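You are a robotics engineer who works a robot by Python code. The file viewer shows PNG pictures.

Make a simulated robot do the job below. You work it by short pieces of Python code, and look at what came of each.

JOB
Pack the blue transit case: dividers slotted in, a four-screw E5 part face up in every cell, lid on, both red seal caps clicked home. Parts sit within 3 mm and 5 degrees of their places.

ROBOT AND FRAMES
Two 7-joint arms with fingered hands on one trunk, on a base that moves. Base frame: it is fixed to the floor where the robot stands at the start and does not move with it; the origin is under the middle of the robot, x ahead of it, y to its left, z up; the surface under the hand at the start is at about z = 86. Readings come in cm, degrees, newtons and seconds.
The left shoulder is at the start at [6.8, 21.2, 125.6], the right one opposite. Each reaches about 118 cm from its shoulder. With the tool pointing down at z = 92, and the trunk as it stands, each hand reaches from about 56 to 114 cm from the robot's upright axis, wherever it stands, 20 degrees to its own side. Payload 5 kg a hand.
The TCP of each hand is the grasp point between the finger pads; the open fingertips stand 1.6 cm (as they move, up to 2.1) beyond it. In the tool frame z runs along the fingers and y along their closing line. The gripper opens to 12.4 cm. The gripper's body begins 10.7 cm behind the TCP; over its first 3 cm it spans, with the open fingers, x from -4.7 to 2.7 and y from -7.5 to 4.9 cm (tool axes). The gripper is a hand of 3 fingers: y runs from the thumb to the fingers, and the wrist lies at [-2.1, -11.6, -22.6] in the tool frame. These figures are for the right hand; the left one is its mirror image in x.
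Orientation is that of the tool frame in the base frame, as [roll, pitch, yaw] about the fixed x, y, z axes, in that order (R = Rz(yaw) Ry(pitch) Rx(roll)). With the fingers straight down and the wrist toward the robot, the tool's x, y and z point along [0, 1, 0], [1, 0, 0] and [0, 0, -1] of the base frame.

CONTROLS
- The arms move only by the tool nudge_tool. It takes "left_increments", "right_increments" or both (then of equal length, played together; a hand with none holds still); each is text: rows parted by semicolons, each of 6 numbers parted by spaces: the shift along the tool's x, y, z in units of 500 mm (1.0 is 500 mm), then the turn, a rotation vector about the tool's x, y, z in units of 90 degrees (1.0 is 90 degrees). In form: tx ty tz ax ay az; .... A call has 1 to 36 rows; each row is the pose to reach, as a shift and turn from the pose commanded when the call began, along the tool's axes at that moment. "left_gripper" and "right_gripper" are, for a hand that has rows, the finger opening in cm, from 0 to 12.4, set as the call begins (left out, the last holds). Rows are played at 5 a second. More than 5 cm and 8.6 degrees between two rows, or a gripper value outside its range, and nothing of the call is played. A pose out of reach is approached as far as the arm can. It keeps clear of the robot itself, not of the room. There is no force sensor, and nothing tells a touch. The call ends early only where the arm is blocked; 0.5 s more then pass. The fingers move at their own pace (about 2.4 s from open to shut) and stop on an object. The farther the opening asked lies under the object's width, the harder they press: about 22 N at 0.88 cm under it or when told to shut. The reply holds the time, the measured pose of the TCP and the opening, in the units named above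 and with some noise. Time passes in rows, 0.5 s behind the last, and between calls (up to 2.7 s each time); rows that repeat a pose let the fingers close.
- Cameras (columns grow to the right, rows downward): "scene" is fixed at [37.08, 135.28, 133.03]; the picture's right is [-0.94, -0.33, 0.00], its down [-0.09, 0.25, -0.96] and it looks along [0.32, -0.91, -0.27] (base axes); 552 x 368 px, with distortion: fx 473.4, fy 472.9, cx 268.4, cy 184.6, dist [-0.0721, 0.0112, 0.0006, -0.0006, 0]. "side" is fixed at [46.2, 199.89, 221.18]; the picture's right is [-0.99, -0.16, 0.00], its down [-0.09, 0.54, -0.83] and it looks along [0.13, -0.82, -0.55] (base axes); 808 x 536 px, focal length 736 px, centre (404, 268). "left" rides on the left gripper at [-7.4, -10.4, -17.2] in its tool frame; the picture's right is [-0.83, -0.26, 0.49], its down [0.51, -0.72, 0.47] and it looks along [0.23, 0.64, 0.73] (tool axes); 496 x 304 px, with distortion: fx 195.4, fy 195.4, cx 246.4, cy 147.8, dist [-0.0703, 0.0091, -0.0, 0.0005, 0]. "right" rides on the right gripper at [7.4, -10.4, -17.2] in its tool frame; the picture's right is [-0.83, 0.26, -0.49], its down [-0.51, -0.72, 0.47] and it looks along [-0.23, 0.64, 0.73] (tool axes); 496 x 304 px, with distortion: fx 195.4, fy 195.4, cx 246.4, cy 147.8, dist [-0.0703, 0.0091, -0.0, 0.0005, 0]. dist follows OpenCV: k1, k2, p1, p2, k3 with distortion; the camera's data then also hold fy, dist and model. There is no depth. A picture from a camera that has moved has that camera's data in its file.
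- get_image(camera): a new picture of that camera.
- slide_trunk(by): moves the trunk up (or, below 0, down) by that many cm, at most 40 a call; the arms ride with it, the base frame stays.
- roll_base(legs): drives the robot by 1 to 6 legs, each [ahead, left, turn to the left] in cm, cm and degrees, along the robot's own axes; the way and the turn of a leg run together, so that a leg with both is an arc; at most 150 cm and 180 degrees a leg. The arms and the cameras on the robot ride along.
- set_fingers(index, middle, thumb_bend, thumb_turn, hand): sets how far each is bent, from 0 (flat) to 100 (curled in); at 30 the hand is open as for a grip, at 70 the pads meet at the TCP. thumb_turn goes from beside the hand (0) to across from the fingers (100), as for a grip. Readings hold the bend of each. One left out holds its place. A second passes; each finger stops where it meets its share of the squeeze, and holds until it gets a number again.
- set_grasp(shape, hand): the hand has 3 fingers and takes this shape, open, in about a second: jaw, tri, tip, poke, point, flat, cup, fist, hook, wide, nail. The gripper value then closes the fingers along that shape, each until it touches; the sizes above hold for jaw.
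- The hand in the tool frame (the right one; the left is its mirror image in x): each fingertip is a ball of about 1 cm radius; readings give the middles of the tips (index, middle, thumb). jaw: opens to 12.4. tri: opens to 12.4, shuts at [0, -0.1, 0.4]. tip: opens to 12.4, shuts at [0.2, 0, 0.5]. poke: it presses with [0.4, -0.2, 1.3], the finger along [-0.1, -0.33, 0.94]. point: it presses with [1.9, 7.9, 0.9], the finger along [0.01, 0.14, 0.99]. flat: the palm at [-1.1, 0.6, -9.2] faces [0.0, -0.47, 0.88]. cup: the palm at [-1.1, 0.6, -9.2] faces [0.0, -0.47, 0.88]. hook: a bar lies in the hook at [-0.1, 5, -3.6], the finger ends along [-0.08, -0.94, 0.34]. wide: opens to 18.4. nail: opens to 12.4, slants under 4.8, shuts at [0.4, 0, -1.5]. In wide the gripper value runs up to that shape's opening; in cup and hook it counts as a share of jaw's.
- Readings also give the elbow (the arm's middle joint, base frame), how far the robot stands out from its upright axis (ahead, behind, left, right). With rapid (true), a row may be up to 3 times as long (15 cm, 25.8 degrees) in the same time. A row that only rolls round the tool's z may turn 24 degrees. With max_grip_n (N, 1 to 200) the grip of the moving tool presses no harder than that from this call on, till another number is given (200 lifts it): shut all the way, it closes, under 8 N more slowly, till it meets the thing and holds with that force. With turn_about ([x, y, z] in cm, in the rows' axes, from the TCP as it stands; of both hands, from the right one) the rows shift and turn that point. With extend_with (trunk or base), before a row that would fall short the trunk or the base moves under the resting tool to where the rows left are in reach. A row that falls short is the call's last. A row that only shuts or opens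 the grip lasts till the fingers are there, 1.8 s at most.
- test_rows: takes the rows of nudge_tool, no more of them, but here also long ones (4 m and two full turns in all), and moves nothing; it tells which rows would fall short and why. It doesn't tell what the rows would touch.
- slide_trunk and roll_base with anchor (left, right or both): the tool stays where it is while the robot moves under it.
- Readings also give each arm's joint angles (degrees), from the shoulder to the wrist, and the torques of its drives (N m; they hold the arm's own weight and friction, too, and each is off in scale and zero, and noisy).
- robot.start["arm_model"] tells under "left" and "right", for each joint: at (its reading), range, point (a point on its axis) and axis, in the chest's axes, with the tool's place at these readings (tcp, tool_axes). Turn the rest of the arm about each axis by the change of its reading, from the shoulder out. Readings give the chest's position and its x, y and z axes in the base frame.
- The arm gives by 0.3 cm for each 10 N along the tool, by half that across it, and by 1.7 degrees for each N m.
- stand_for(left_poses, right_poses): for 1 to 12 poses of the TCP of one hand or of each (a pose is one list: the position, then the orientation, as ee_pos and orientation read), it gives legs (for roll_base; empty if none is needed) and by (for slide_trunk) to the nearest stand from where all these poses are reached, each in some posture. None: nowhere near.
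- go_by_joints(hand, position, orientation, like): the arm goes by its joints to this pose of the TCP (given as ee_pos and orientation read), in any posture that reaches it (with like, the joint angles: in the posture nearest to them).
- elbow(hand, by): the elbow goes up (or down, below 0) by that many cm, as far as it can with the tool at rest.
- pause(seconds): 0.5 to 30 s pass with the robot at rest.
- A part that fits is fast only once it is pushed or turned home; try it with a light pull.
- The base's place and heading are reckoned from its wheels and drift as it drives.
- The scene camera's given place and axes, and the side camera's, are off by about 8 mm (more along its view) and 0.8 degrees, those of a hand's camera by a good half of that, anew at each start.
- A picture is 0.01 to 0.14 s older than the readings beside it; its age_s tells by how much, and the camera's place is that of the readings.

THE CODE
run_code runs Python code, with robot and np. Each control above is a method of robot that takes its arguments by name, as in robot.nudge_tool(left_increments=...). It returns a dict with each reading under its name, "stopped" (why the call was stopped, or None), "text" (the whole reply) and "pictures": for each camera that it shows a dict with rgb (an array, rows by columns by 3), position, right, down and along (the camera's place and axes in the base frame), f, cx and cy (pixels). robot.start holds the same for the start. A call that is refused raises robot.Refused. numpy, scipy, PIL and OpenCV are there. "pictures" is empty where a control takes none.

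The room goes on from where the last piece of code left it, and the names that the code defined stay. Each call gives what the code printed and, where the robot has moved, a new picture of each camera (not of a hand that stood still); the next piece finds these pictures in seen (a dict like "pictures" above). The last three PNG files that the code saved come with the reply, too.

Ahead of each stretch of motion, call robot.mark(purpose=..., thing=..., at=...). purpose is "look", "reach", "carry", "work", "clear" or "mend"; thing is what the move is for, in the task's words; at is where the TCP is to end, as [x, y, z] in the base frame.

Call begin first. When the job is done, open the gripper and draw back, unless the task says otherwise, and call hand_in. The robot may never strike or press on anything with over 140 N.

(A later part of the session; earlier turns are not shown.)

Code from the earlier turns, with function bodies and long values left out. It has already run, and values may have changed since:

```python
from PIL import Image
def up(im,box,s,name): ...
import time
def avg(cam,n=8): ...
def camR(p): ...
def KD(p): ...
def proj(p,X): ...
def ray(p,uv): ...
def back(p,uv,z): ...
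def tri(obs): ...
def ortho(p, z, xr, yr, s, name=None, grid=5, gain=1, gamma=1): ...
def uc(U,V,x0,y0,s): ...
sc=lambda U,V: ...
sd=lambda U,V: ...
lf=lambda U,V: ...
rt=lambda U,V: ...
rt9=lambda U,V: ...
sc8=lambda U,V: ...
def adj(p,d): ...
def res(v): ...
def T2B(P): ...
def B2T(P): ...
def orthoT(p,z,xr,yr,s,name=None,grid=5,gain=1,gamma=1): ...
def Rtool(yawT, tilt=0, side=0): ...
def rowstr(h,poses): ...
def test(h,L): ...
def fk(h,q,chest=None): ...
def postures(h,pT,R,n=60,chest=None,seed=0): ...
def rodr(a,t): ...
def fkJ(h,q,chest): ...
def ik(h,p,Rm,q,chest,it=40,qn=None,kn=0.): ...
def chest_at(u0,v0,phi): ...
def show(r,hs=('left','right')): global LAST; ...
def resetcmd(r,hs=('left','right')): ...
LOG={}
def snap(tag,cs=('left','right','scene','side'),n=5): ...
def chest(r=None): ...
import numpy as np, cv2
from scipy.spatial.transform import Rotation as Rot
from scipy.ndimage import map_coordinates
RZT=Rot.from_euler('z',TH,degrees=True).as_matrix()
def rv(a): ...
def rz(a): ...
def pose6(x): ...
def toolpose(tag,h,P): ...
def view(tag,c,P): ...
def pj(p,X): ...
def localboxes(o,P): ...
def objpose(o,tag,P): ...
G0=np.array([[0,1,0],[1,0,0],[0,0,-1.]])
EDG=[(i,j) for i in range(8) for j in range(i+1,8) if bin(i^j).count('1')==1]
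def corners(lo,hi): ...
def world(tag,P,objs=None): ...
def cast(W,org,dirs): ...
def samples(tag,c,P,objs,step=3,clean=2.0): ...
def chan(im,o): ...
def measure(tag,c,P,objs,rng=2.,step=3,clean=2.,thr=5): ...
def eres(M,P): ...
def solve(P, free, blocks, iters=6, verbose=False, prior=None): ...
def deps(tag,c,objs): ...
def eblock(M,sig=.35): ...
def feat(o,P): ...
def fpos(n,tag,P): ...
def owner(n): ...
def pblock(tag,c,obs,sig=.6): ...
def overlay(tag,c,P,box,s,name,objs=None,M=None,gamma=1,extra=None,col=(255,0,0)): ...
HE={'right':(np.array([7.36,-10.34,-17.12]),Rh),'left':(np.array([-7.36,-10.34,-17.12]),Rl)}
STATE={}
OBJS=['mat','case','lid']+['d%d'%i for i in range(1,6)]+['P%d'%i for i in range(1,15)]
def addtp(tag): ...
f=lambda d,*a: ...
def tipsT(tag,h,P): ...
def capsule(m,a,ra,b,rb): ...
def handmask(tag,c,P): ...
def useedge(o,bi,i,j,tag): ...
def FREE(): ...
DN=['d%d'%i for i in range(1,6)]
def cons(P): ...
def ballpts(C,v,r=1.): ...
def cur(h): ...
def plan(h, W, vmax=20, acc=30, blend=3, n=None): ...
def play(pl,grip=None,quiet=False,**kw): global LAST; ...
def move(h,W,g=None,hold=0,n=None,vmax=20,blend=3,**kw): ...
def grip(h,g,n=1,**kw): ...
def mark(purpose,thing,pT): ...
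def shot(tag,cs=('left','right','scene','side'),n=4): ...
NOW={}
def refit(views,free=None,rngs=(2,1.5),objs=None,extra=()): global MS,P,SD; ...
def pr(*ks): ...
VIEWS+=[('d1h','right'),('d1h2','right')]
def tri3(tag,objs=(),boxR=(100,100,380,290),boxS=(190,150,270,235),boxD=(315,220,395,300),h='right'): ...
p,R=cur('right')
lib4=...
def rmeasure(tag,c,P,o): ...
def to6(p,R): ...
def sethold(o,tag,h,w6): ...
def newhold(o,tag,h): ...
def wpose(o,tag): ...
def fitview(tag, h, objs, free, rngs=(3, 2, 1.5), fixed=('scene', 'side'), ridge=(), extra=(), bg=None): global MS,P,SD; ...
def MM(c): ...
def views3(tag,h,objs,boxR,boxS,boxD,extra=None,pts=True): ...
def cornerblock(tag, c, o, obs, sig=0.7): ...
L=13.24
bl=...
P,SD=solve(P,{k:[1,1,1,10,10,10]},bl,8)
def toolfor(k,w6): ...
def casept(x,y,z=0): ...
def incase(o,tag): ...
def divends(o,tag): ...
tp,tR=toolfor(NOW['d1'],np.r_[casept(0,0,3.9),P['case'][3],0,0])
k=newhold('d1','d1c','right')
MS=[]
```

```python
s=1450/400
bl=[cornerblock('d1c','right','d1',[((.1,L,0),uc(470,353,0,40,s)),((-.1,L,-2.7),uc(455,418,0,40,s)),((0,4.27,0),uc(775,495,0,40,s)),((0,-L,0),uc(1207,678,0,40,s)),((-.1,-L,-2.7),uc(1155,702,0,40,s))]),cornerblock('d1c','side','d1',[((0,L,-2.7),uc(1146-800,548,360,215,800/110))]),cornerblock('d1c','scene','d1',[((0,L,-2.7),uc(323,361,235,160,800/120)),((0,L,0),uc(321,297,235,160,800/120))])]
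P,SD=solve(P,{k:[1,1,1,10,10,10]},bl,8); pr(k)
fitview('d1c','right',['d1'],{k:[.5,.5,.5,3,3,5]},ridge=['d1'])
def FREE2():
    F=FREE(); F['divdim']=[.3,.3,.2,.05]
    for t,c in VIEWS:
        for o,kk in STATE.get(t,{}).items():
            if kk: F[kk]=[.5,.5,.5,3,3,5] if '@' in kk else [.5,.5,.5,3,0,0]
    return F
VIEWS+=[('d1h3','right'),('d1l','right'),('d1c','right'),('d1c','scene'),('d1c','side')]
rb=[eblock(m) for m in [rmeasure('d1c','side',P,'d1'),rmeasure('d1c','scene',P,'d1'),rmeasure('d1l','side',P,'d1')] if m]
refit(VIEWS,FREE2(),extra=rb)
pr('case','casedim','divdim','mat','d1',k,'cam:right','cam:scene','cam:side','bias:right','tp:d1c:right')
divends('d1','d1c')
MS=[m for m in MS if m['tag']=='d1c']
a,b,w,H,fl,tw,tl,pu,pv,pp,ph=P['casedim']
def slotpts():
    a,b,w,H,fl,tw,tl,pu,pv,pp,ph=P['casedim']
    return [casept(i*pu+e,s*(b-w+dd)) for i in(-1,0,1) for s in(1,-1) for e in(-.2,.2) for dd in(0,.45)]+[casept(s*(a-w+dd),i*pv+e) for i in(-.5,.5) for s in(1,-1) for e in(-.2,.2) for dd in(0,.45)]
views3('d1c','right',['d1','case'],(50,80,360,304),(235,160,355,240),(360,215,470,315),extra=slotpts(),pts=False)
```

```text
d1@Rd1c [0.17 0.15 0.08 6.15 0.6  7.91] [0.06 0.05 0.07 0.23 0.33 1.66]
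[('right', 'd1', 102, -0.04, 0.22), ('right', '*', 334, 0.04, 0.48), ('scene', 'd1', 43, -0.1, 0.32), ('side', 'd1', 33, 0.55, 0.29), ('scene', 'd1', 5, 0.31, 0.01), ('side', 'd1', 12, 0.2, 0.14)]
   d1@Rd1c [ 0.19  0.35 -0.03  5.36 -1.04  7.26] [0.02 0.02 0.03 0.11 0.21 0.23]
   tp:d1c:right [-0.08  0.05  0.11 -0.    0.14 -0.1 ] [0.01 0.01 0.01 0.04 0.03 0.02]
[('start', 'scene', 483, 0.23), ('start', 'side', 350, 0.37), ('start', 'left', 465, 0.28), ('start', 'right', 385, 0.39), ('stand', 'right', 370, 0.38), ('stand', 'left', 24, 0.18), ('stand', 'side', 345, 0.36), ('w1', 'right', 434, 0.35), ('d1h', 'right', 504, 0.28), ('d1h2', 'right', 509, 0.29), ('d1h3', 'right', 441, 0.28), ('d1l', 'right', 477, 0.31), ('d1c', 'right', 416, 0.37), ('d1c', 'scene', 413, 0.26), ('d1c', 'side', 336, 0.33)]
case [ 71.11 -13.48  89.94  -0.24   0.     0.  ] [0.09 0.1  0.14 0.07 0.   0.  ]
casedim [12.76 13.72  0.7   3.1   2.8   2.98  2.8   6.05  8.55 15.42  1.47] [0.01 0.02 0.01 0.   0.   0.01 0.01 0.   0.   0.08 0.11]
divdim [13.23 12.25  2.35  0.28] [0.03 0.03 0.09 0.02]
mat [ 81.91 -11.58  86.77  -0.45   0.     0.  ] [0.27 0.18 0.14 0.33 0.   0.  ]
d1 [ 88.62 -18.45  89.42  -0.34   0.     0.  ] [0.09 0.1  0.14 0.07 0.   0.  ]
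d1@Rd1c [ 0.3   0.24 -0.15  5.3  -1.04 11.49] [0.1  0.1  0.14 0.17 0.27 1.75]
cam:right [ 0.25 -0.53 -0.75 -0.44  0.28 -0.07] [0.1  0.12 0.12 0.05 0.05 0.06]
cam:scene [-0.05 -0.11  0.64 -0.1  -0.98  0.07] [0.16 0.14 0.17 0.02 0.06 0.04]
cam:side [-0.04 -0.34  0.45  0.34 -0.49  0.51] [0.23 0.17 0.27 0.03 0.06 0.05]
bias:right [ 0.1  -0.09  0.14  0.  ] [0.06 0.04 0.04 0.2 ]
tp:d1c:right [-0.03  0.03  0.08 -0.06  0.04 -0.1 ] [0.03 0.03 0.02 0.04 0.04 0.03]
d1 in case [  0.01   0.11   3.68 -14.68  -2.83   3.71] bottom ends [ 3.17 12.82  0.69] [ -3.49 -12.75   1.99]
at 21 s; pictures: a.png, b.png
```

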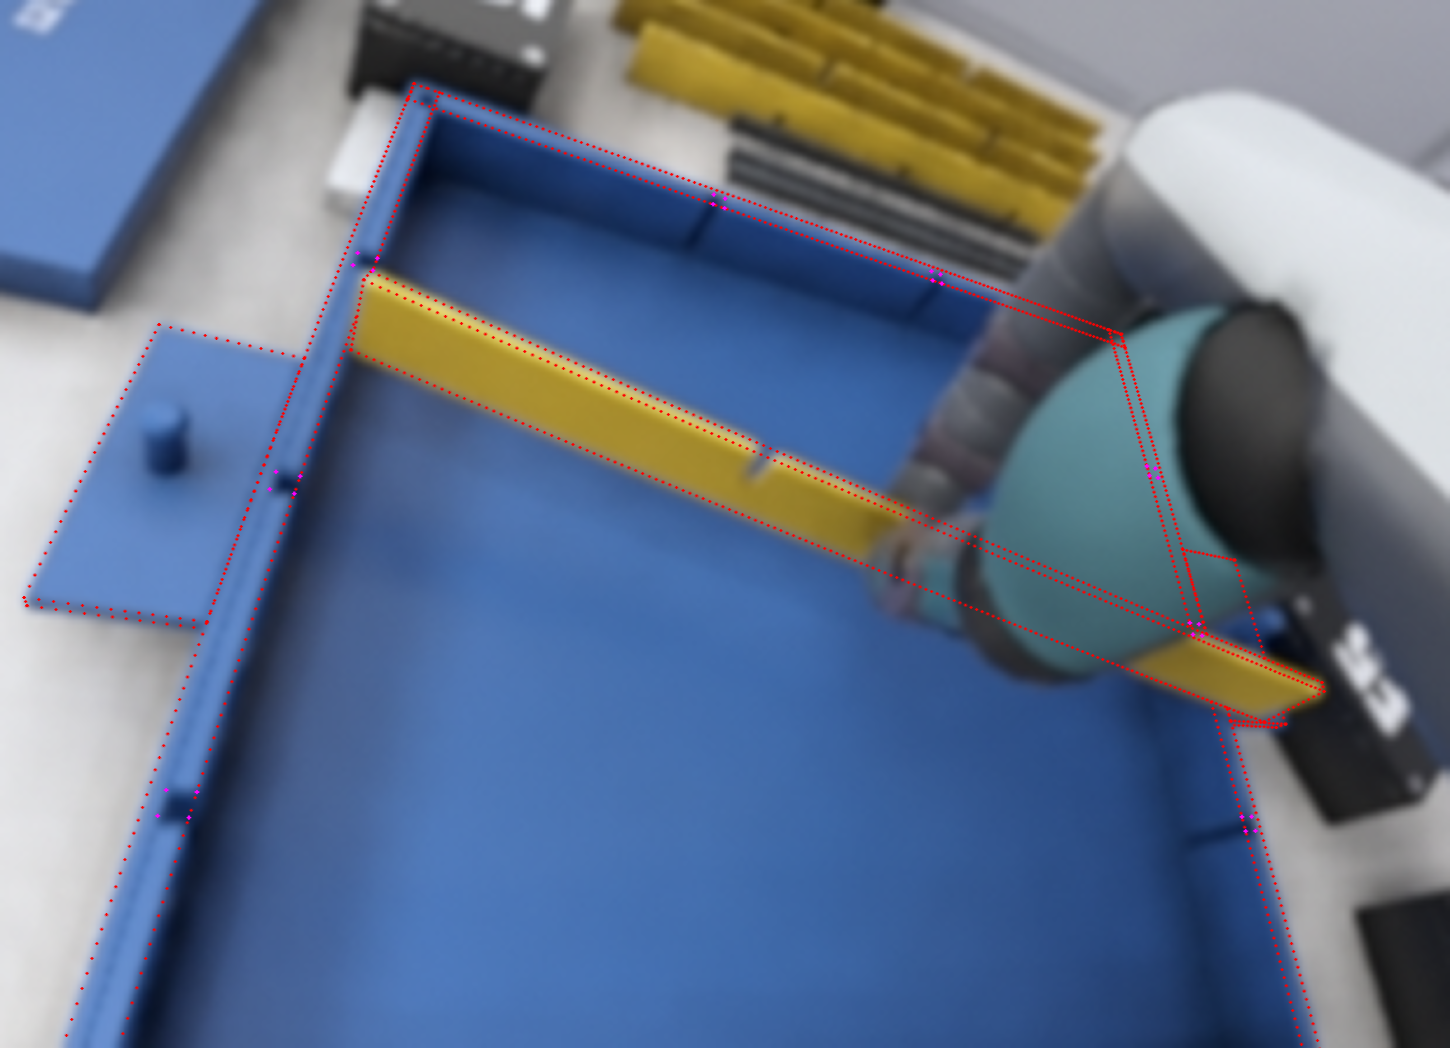

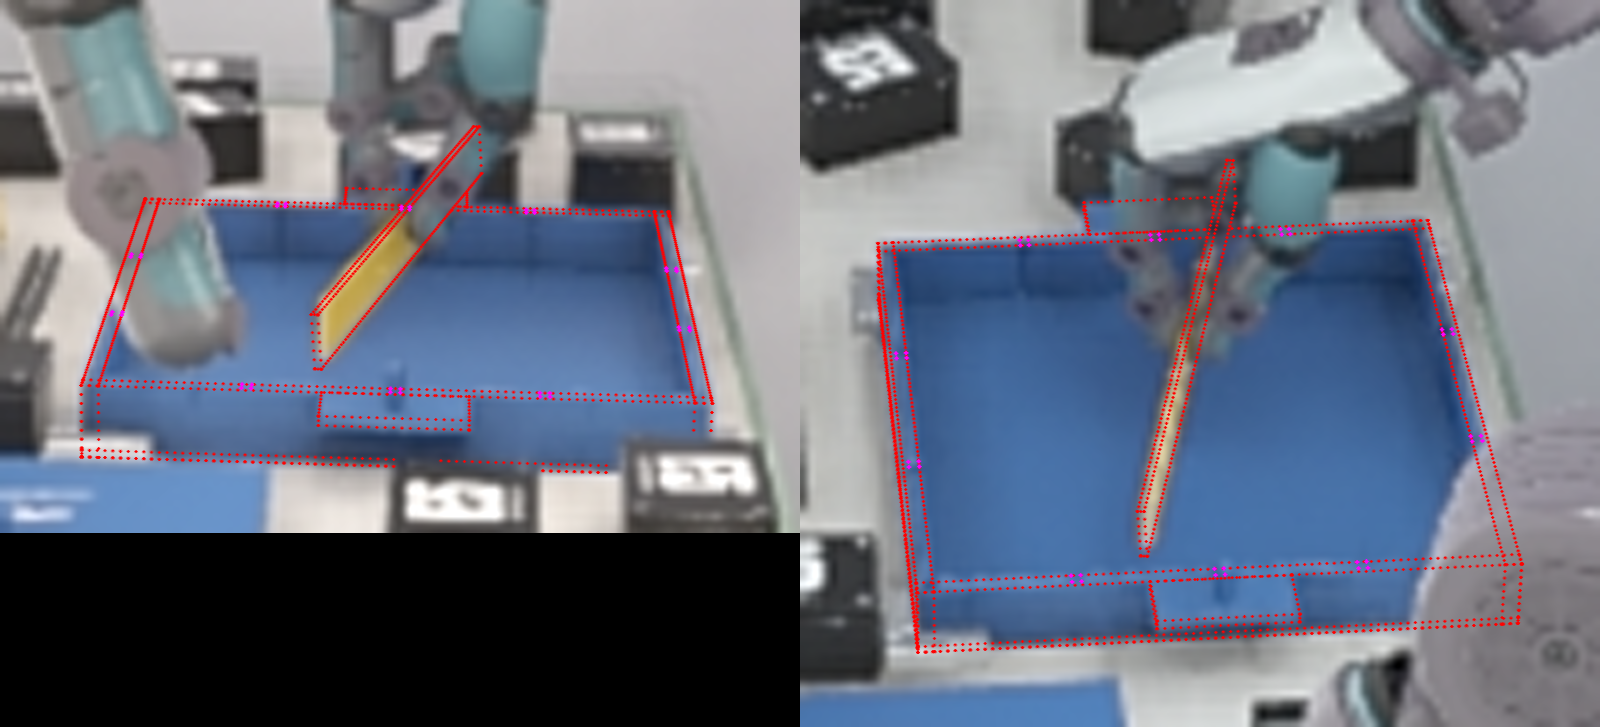

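```python
lib5=r'''
FACES=[([0,2,6,4],(-1,0,0)),([1,3,7,5],(1,0,0)),([0,1,5,4],(0,-1,0)),([2,3,7,6],(0,1,0)),([0,1,3,2],(0,0,-1)),([4,5,7,6],(0,0,1))]
SIG={'right':1.1,'left':.8,'scene':.55,'side':.5}
def polycov(Q,G,h):
    c=Q.mean(0); cov=1.
    for i in range(len(Q)):
        a,b=Q[i],Q[(i+1)%len(Q)]; n=np.array([a[1]-b[1],b[0]-a[0]]); n=n/(np.linalg.norm(n)+1e-12)
        if (c-a)@n<0: n=-n
        cov=cov*np.clip(((G[...,0]-a[0])*n[0]+(G[...,1]-a[1])*n[1])/h+.5,0,1)
    return cov
class Photo:
    def __init__(s,tag,c,o,P,pad=3,mask=None,sig=6.,ss=3,ref=None):
        s.tag,s.c,s.o,s.ss,s.sig=tag,c,o,ss,sig; v=view(tag,c,P); W=world(tag,P); p,R,bs=W[o]; Cn=corners(*bs[0])@R.T+p
        t=np.linspace(0,1,9)[:,None]; uv=pj(v,np.vstack([Cn[i]*(1-t)+Cn[j]*t for i,j in EDG])); Hh,Ww=v['rgb'].shape[:2]
        x0,y0=np.maximum(uv.min(0).astype(int)-9,0); x1,y1=np.minimum(uv.max(0).astype(int)+10,[Ww,Hh]); s.box=(x0,y0,x1,y1)
        gx,gy=np.meshgrid(x0-.5+(np.arange((x1-x0)*ss)+.5)/ss,y0-.5+(np.arange((y1-y0)*ss)+.5)/ss); K,d=KD(v)
        s.G=(cv2.undistortPointsIter(np.stack([gx,gy],-1).reshape(-1,1,2),K,d,None,None,(3,30,1e-9)).reshape(*gx.shape,2)*v['f']).astype(np.float32)
        s.sh=(y1-y0,x1-x0); s.Y=chan(v['f32'][y0:y1,x0:x1],'d').astype(np.float32); s.vis=1.
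        g=s.G.reshape(-1,2)/v['f']; dirs=np.c_[g,np.ones(len(g))]@v['R']; dirs/=np.linalg.norm(dirs,axis=1)[:,None]
        dist,ids=cast({k:w for k,w in W.items() if k!=o},v['position'],dirs)
        n=R[:,0]; dn=dirs@n; tp=((p-v['position'])@n)/np.where(np.abs(dn)<1e-6,1e-6,dn)
        ax=R[:,1]; w0=v['position']-(p-R[:,2]*1.3); b_=dirs@ax; tl=(b_*(w0@ax)-dirs@w0)/(1-b_**2)
        edgeon=abs((p-v['position'])@n)/np.linalg.norm(p-v['position'])<.25
        s.vis=(dist>(tl-1.5 if edgeon else tp-.15)).reshape(gx.shape).astype(np.float32)
        A=s.alphas(P); a=sum(A.values()); core=(s.down(sum(s.raw(P).values()))>.02).astype(np.uint8)
        kk=lambda r:cv2.getStructuringElement(cv2.MORPH_ELLIPSE,(2*r+1,2*r+1))
        hm=handmask(tag,c,P)[y0:y1,x0:x1] if mask is None else mask[y0:y1,x0:x1]
        reg=cv2.dilate(core,kk(pad))
        other=((s.Y>25)&(reg==0)).astype(np.uint8)
        if ref is None:
            known=((reg==0)&(hm==0)&(other==0)).astype(np.float32); B=np.zeros(s.sh,np.float32); Wt=np.zeros(s.sh,np.float32)
            for sg,wg in((1.5,1),(3,.03),(8,.001)): B+=wg*cv2.GaussianBlur(s.Y*known,(0,0),sg); Wt+=wg*cv2.GaussianBlur(known,(0,0),sg)
            s.B=B/np.maximum(Wt,1e-9)
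        else: s.B=chan(LOG[ref][c]['f32'][y0:y1,x0:x1],'d')
        s.m=(reg>0)&(hm==0)&(cv2.dilate(other,kk(2))==0)
        yy,xx=np.mgrid[0:s.sh[0],0:s.sh[1]]; a0,a1=pj(v,np.array([p+R[:,1]*13,p-R[:,1]*13]))-[x0,y0]; s.t=(((xx-a0[0])*(a1-a0)[0]+(yy-a0[1])*(a1-a0)[1])/((a1-a0)@(a1-a0))-.5)[s.m]
        s.F0={'right':95,'left':95,'scene':105,'side':85}[c]
    def down(s,a): return cv2.resize(np.asarray(a,np.float32)*np.ones(s.G.shape[:2],np.float32),s.sh[::-1],interpolation=cv2.INTER_AREA)
    def raw(s,P):
        v=view(s.tag,s.c,P); p,R=objpose(s.o,s.tag,P); Cn=corners(*localboxes(s.o,P)[0])@R.T+p; cc=(Cn-v['position'])@v['R'].T; Q=cc[:,:2]/cc[:,2:]*v['f']
        hull=cv2.convexHull(Q.astype(np.float32),returnPoints=False).ravel(); tot=polycov(Q[hull],s.G,1/s.ss); top=np.minimum(polycov(Q[FACES[5][0]],s.G,1/s.ss),tot)
        return {'top':top*s.vis,'side':(tot-top)*s.vis}
    def alphas(s,P): return {k:cv2.GaussianBlur(s.down(a),(0,0),SIG[s.c]) for k,a in s.raw(P).items()}
    def model(s,P):
        A=s.alphas(P); at,asd=A['top'][s.m],A['side'][s.m]; y=s.Y[s.m]-(1-at-asd)*s.B[s.m]
        D=np.c_[at+asd,(at+asd)*s.t,(at+asd)*s.t**2,at]; lam=np.diag([.1,.3,.3,.5])
        co=np.linalg.solve(D.T@D+lam,D.T@y+lam@[s.F0,0,0,0]); s.co=co
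        return y-D@co
    def __call__(s,P): return s.model(P)/s.sig
    def block(s): return s,deps(s.tag,s.c,[s.o])
    def pic(s,P,z=4):
        r=np.zeros(s.sh); r[s.m]=s.model(P); f=lambda a:cv2.resize(np.clip(a,0,255).astype(np.uint8),None,fx=z,fy=z,interpolation=cv2.INTER_NEAREST)
        return np.hstack([f(s.Y+110),f(128+r*3-30*(~s.m))])
def stack(ims,name):
    W=max(i.shape[1] for i in ims); Image.fromarray(np.vstack([np.pad(i,((0,6),(0,W-i.shape[1]))) for i in ims])).save(name)
def pfit(tag,h,o,free,cs=None,rounds=3,masks={},extra=()):
    global P,SD,PH
    pri={k:P[k].copy() for k in free}
    for i in range(rounds):
        PH=[Photo(tag,c,o,P,mask=masks.get(c)) for c in cs or(h,'scene','side')]; PH=[p for p in PH if p.m.sum()>10]
        P,SD=solve(P,free,[p.block() for p in PH]+list(extra),4,prior=pri)
    print([(p.c,int(p.m.sum()),float(p.model(P).std().round(1)),p.co.round(0).tolist()) for p in PH]); pr(*free)
'''
exec(lib5)
P['divdim'][2:]=[2.7,.22]
P,SD=solve(P,{k:[1,1,1,10,10,10]},bl,8); pr(k)
t=time.time()
pfit('d1c','right','d1',{k:[.5,.5,.5,3,3,5],'divdim':[.2,0,.3,.1]}); print(time.time()-t)
divends('d1','d1c')
stack([p.pic(P,3 if p.c=='right' else 8) for p in PH],'c.png')
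views3('d1c','right',['d1','case'],(50,80,360,304),(265,160,335,230),(380,225,450,305),extra=slotpts(),pts=False)
```

```text
d1@Rd1c [0.22 0.05 0.11 6.04 0.46 8.14] [0.06 0.05 0.07 0.23 0.33 1.66]
[('right', 3171, 13.1, [94.0, -28.0, 24.0, -65.0]), ('scene', 315, 13.1, [93.0, -5.0, -31.0, 39.0]), ('side', 288, 13.0, [49.0, -6.0, -4.0, 58.0])]
d1@Rd1c [ 0.43 -0.13 -0.11  6.19  0.52 12.8 ] [0.01 0.02 0.02 0.05 0.09 0.23]
divdim [13.55 12.25  2.54  0.16] [0.02 0.   0.02 0.01]
8.587961435317993
d1 in case [  0.01  -0.28   3.75 -13.72  -1.39   5.06] bottom ends [ 2.97 12.87  0.89] [ -3.42 -13.45   1.55]
at 21 s; pictures: c.png, a.png, b.png
```

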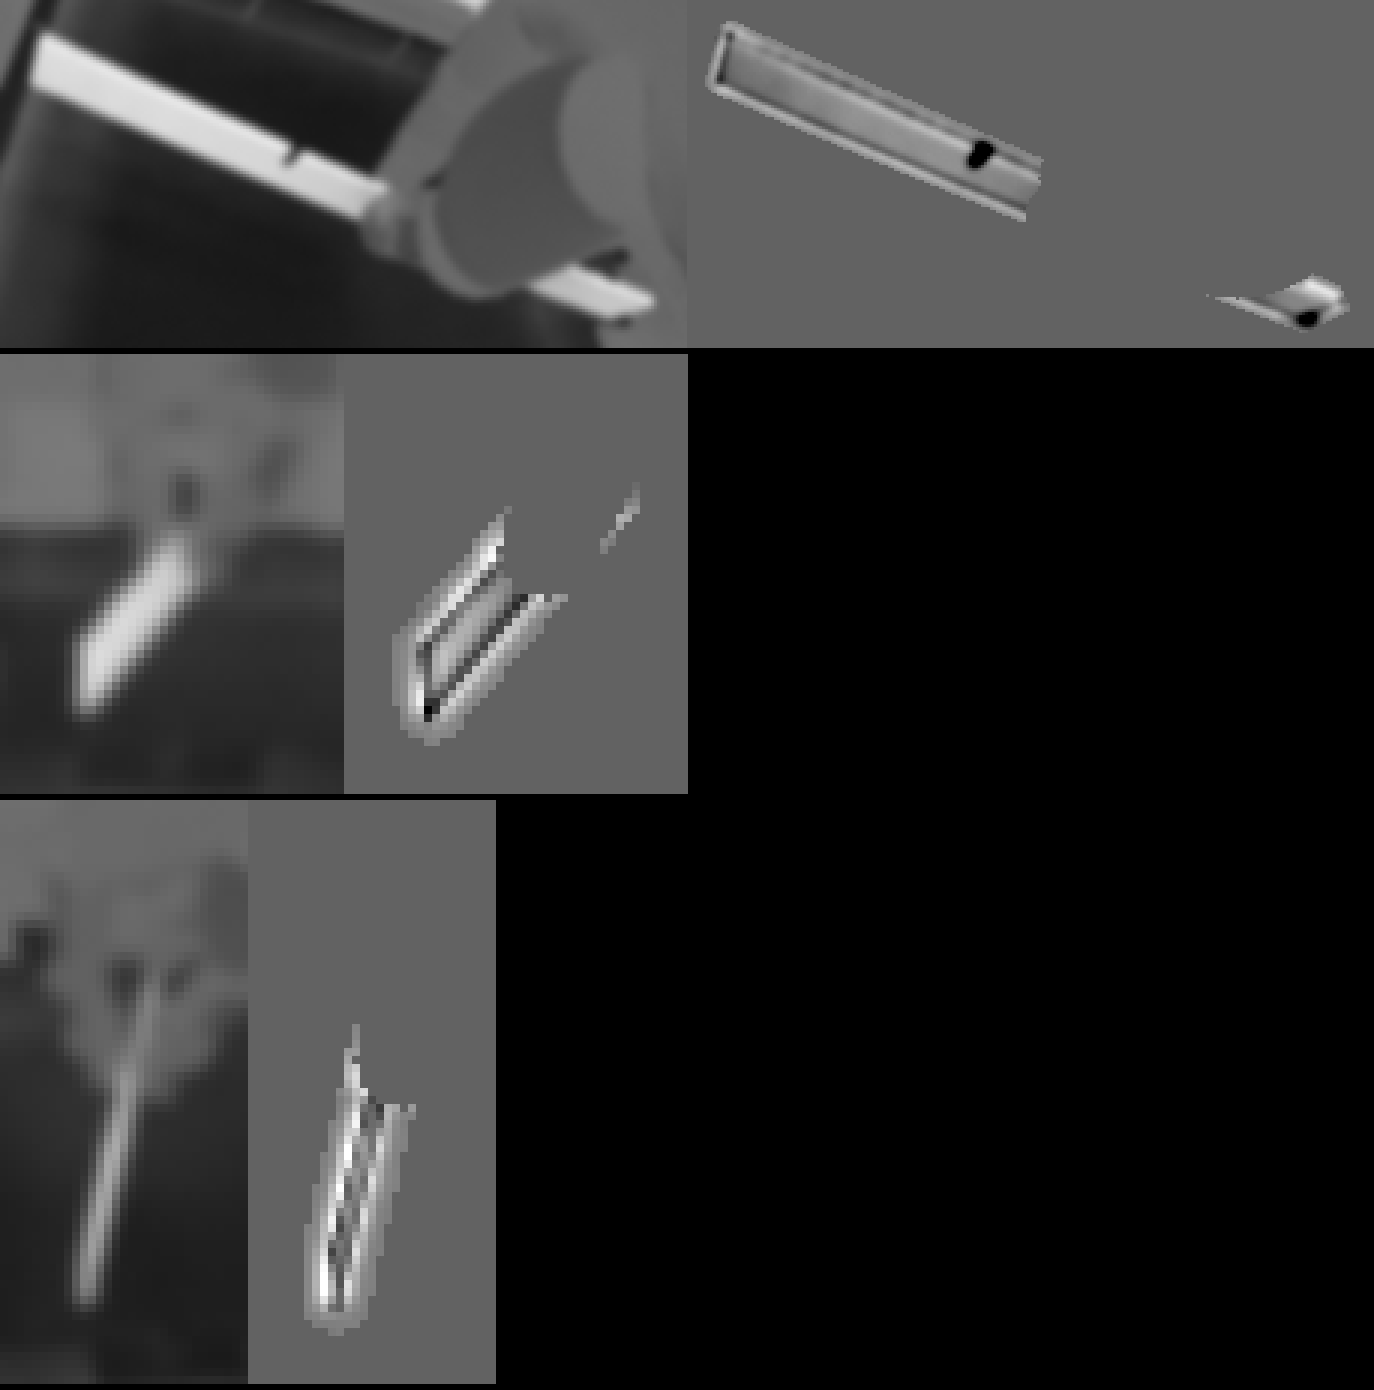

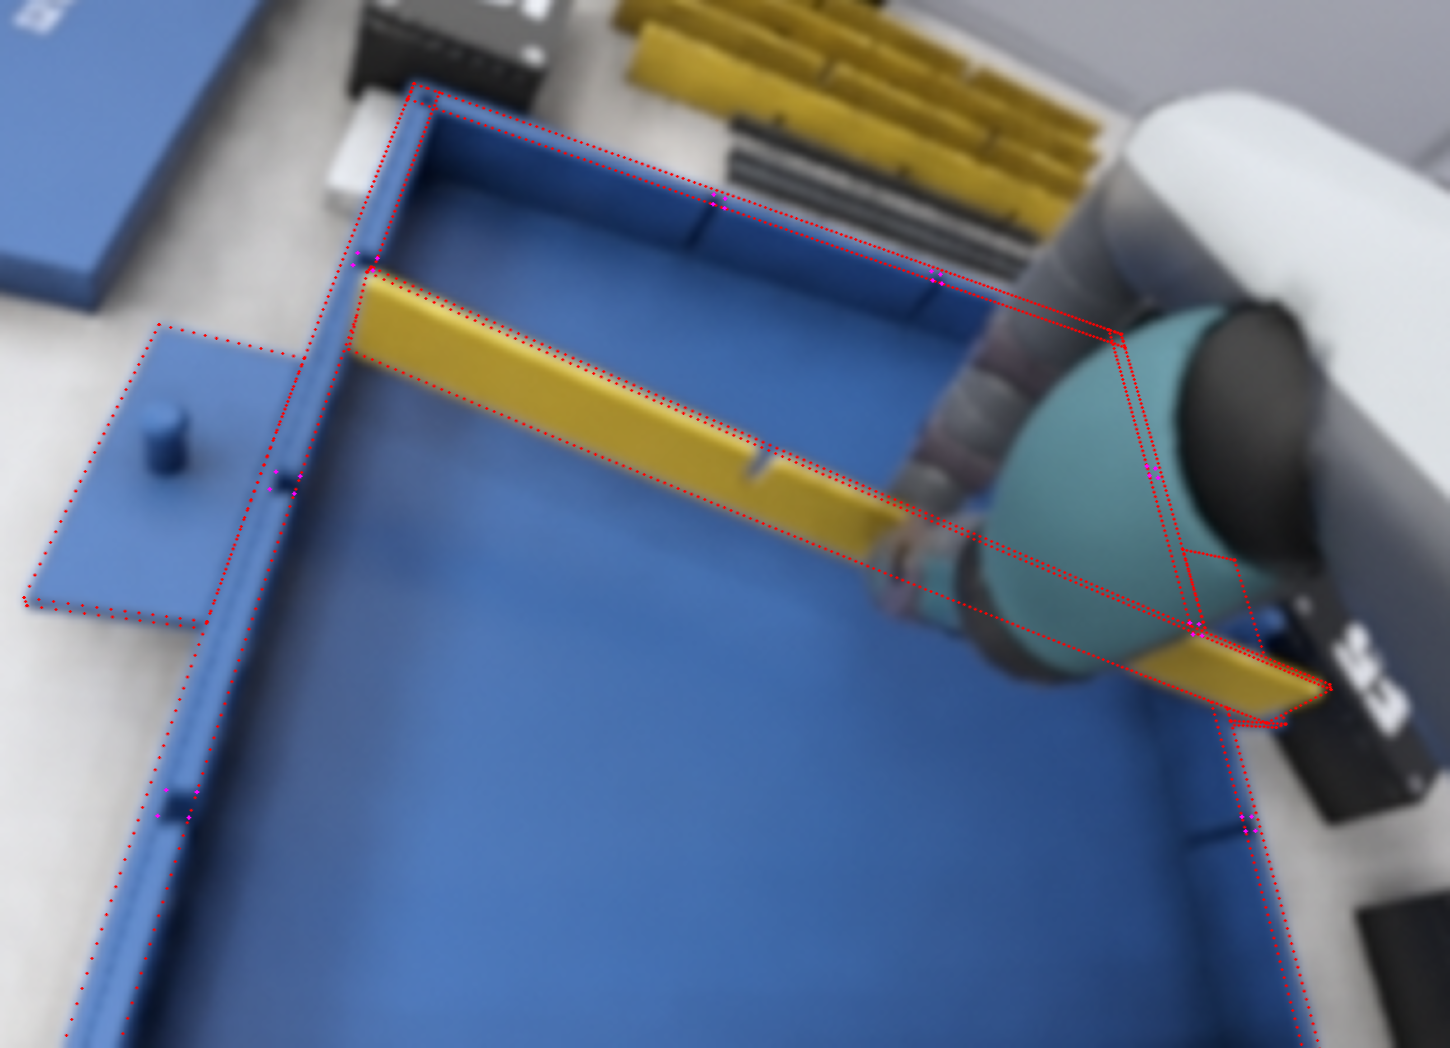

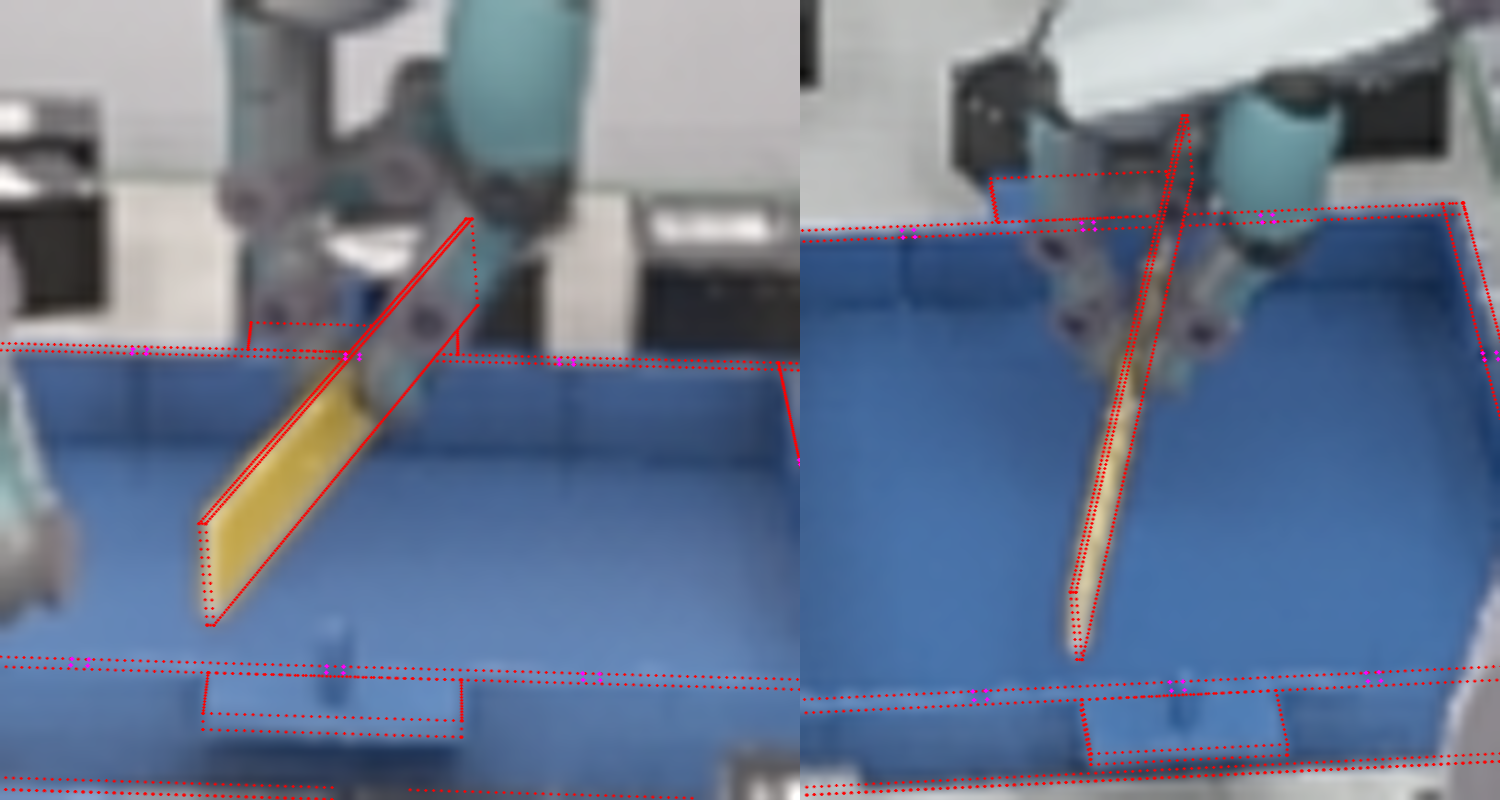

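```python
for c in('right','scene','side'):
    ph=Photo('d1c',c,'d1',P,pad=4); out=[]
    for sg in(.7,.9,1.1,1.3,1.5,1.7,2): SIG[c]=sg; out.append((float(np.abs(ph.model(P)).mean().round(2)),sg))
    SIG[c]=min(out)[1]; print(c,out)
Photo.__init__.__defaults__=(4,None,6.,3,None)
def notchmask(tag,c,o):
    m=handmask(tag,c,P); v=view(tag,c,P); p,R=objpose(o,tag,P)
    if c in HE:
        ys,z0,z1=((4.27,-4.27),0,-1.4) if o in('d1','d3','d5') else ((-6.05,0,6.05),-1.3,-2.7)
        for y in ys:
            a,b=pj(v,np.array([p+R@[0,y,z0],p+R@[0,y,z1]])); capsule(m,a,5,b,5)
    return m
pfit('d1c','right','d1',{k:[.5,.5,.5,3,3,5],'divdim':[.2,0,.3,.1]},masks={'right':notchmask('d1c','right','d1')})
divends('d1','d1c')
stack([p.pic(P,3 if p.c=='right' else 8) for p in PH],'c.png')
up(LOG['d1c']['right']['rgb'],(285,200,350,250),18,'a.png')
up(LOG['d1c']['right']['rgb'],(70,120,170,220),11,'b.png')
```

```text
right [(10.63, 0.7), (8.97, 0.9), (7.53, 1.1), (6.59, 1.3), (6.42, 1.5), (7.06, 1.7), (9.15, 2)]
scene [(7.2, 0.7), (5.2, 0.9), (4.01, 1.1), (4.2, 1.3), (5.5, 1.5), (7.12, 1.7), (10.02, 2)]
side [(6.81, 0.7), (4.83, 0.9), (4.1, 1.1), (5.24, 1.3), (7.37, 1.5), (9.7, 1.7), (13.07, 2)]
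[('right', 3254, 5.7, [99.0, -24.0, -4.0, 33.0]), ('scene', 414, 5.6, [94.0, -13.0, -16.0, 75.0]), ('side', 361, 5.8, [84.0, -10.0, -3.0, 44.0])]
d1@Rd1c [ 0.4  -0.32 -0.38  6.76  1.56  6.97] [0.01 0.02 0.02 0.05 0.09 0.32]
divdim [13.66 12.25  2.47  0.37] [0.02 0.   0.02 0.01]
d1 in case [ -0.05  -0.47   3.48 -12.99  -0.43  -0.75] bottom ends [ 3.05 12.81  0.91] [ -3.09 -13.8    1.11]
at 21 s; pictures: c.png, a.png, b.png
```

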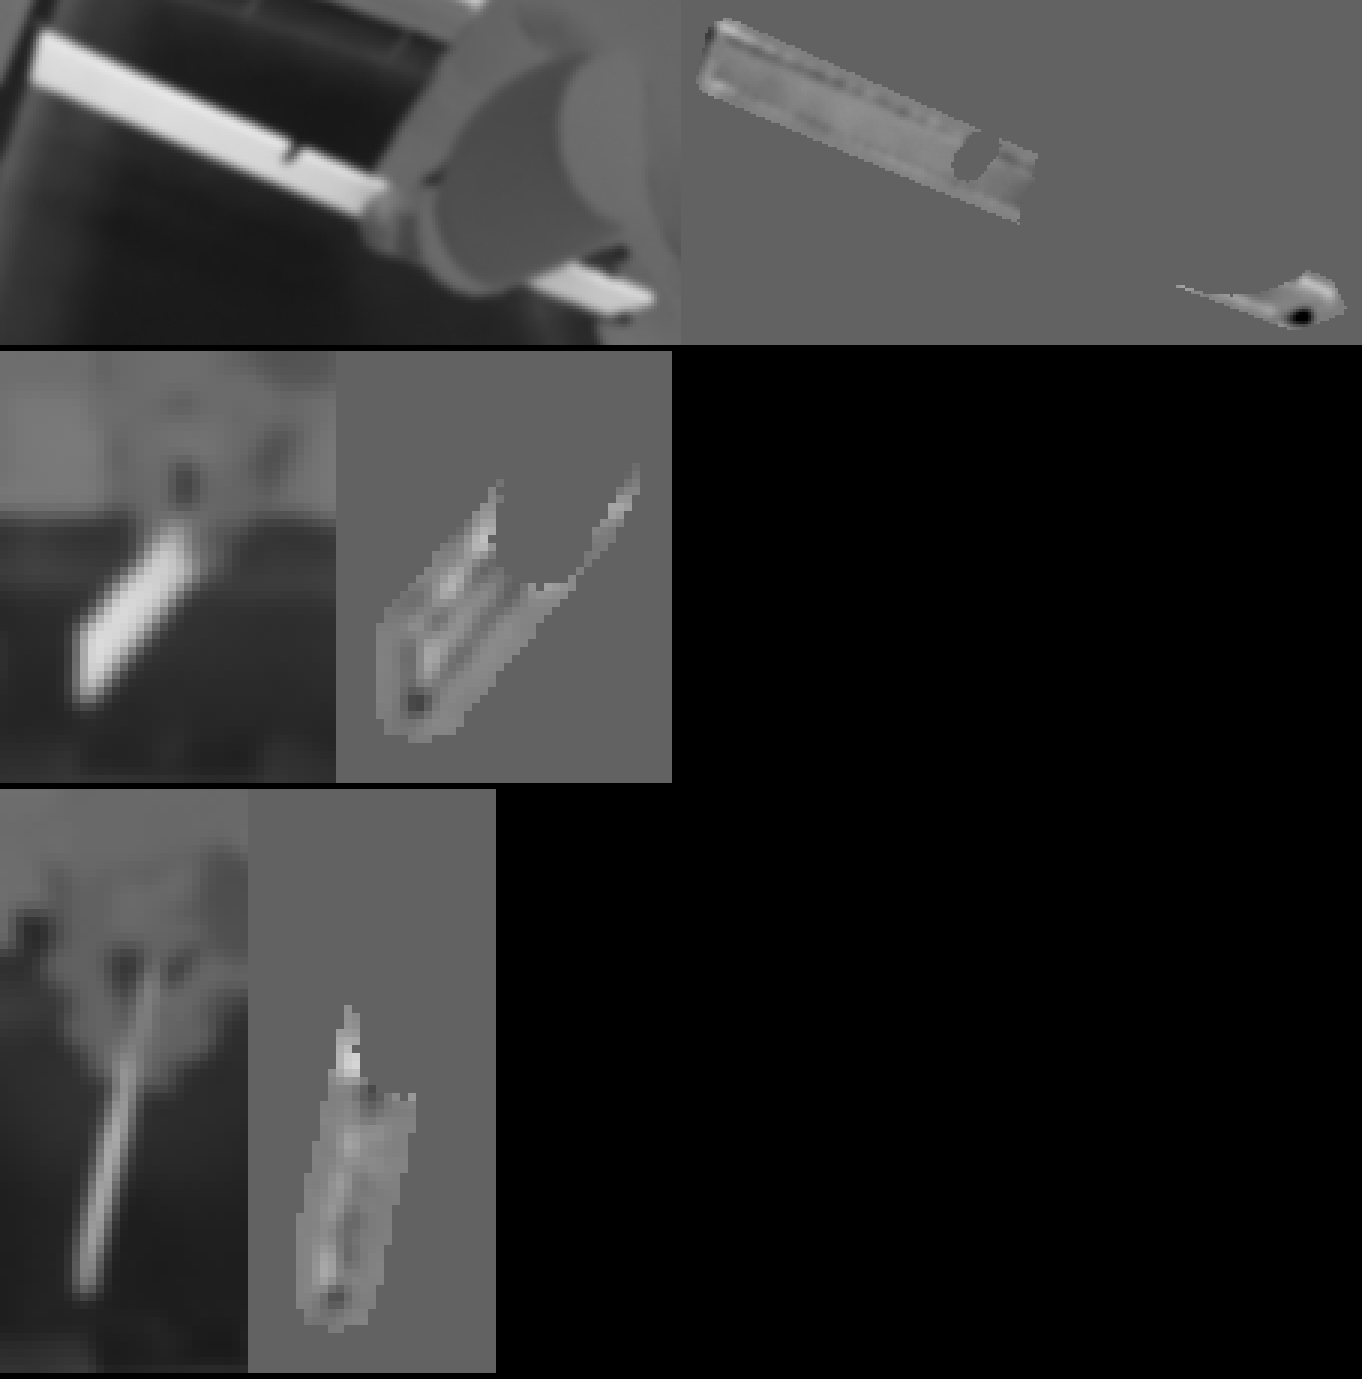

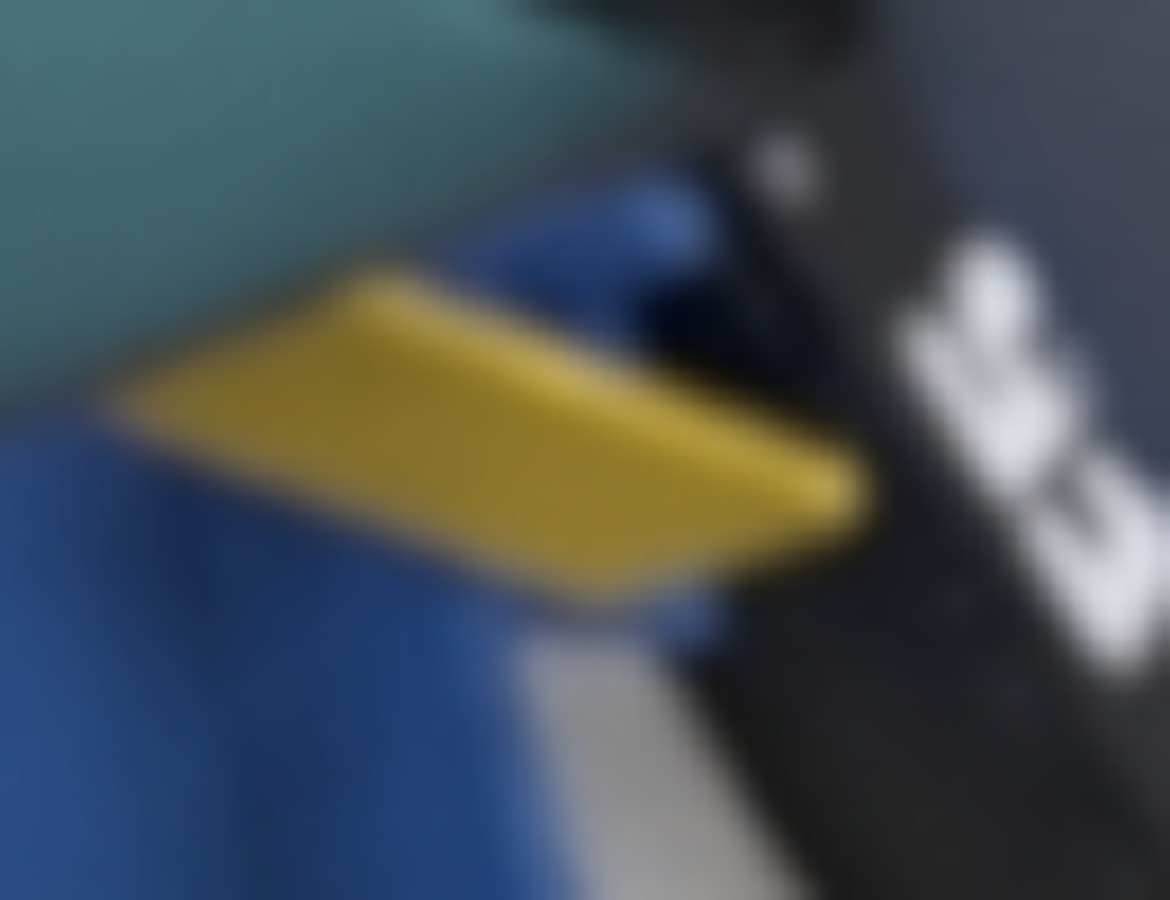

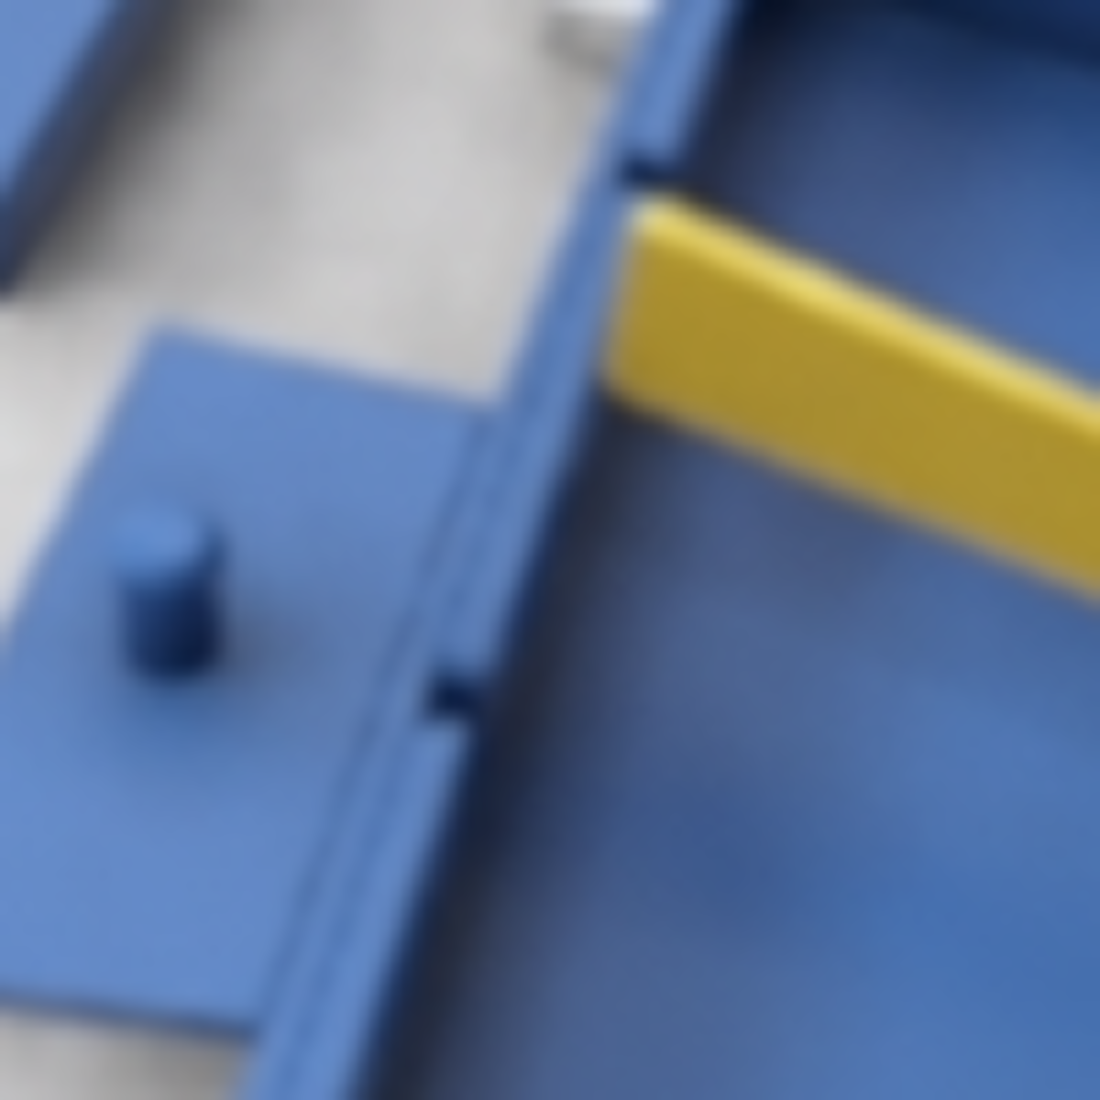

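```python
P['divdim'][:]=[13.25,12.25,2.6,.28]
P,SD=solve(P,{k:[1,1,1,10,10,10]},bl,8); pr(k); print([b[0](P).round(1)*.7 for b in bl])
pfit('d1c','right','d1',{k:[.5,.5,.5,3,3,5],'divdim':[0,0,.3,.1]},masks={'right':notchmask('d1c','right','d1')})
divends('d1','d1c')
stack([p.pic(P,3 if p.c=='right' else 8) for p in PH],'c.png')
overlay('d1c','right',P,(70,100,350,260),5,'a.png',objs=['d1'],extra=[objpose('d1','d1c',P)[0]+objpose('d1','d1c',P)[1]@[0,4.275+e,0] for e in(-.2,.2)])
overlay('d1h3','right',P,(110,70,350,260),5.8,'b.png',objs=DN)
```

```text
d1@Rd1c [0.21 0.05 0.11 6.05 0.48 8.02] [0.06 0.05 0.07 0.23 0.33 1.65]
[array([-0.07,  0.07, -0.07, -0.35,  1.19, -0.07,  0.21, -0.07, -0.35,  0.14]), array([0.28, 0.28]), array([-0.07,  0.28,  0.28,  0.49])]
[('right', 3263, 5.9, [98.0, -26.0, -1.0, 31.0]), ('scene', 412, 5.1, [96.0, -11.0, -7.0, 66.0]), ('side', 366, 7.1, [35.0, -28.0, 25.0, 93.0])]
d1@Rd1c [ 0.22  0.08 -0.12  6.04  0.23  8.78] [0.01 0.   0.01 0.03 0.05 0.33]
divdim [13.25 12.25  2.31  0.4 ] [0.   0.   0.02 0.01]
d1 in case [ -0.11  -0.02   3.7  -13.82  -1.67   1.03] bottom ends [ 2.99 12.79  1.01] [ -3.33 -12.93   1.78]
at 21 s; pictures: c.png, a.png, b.png
```

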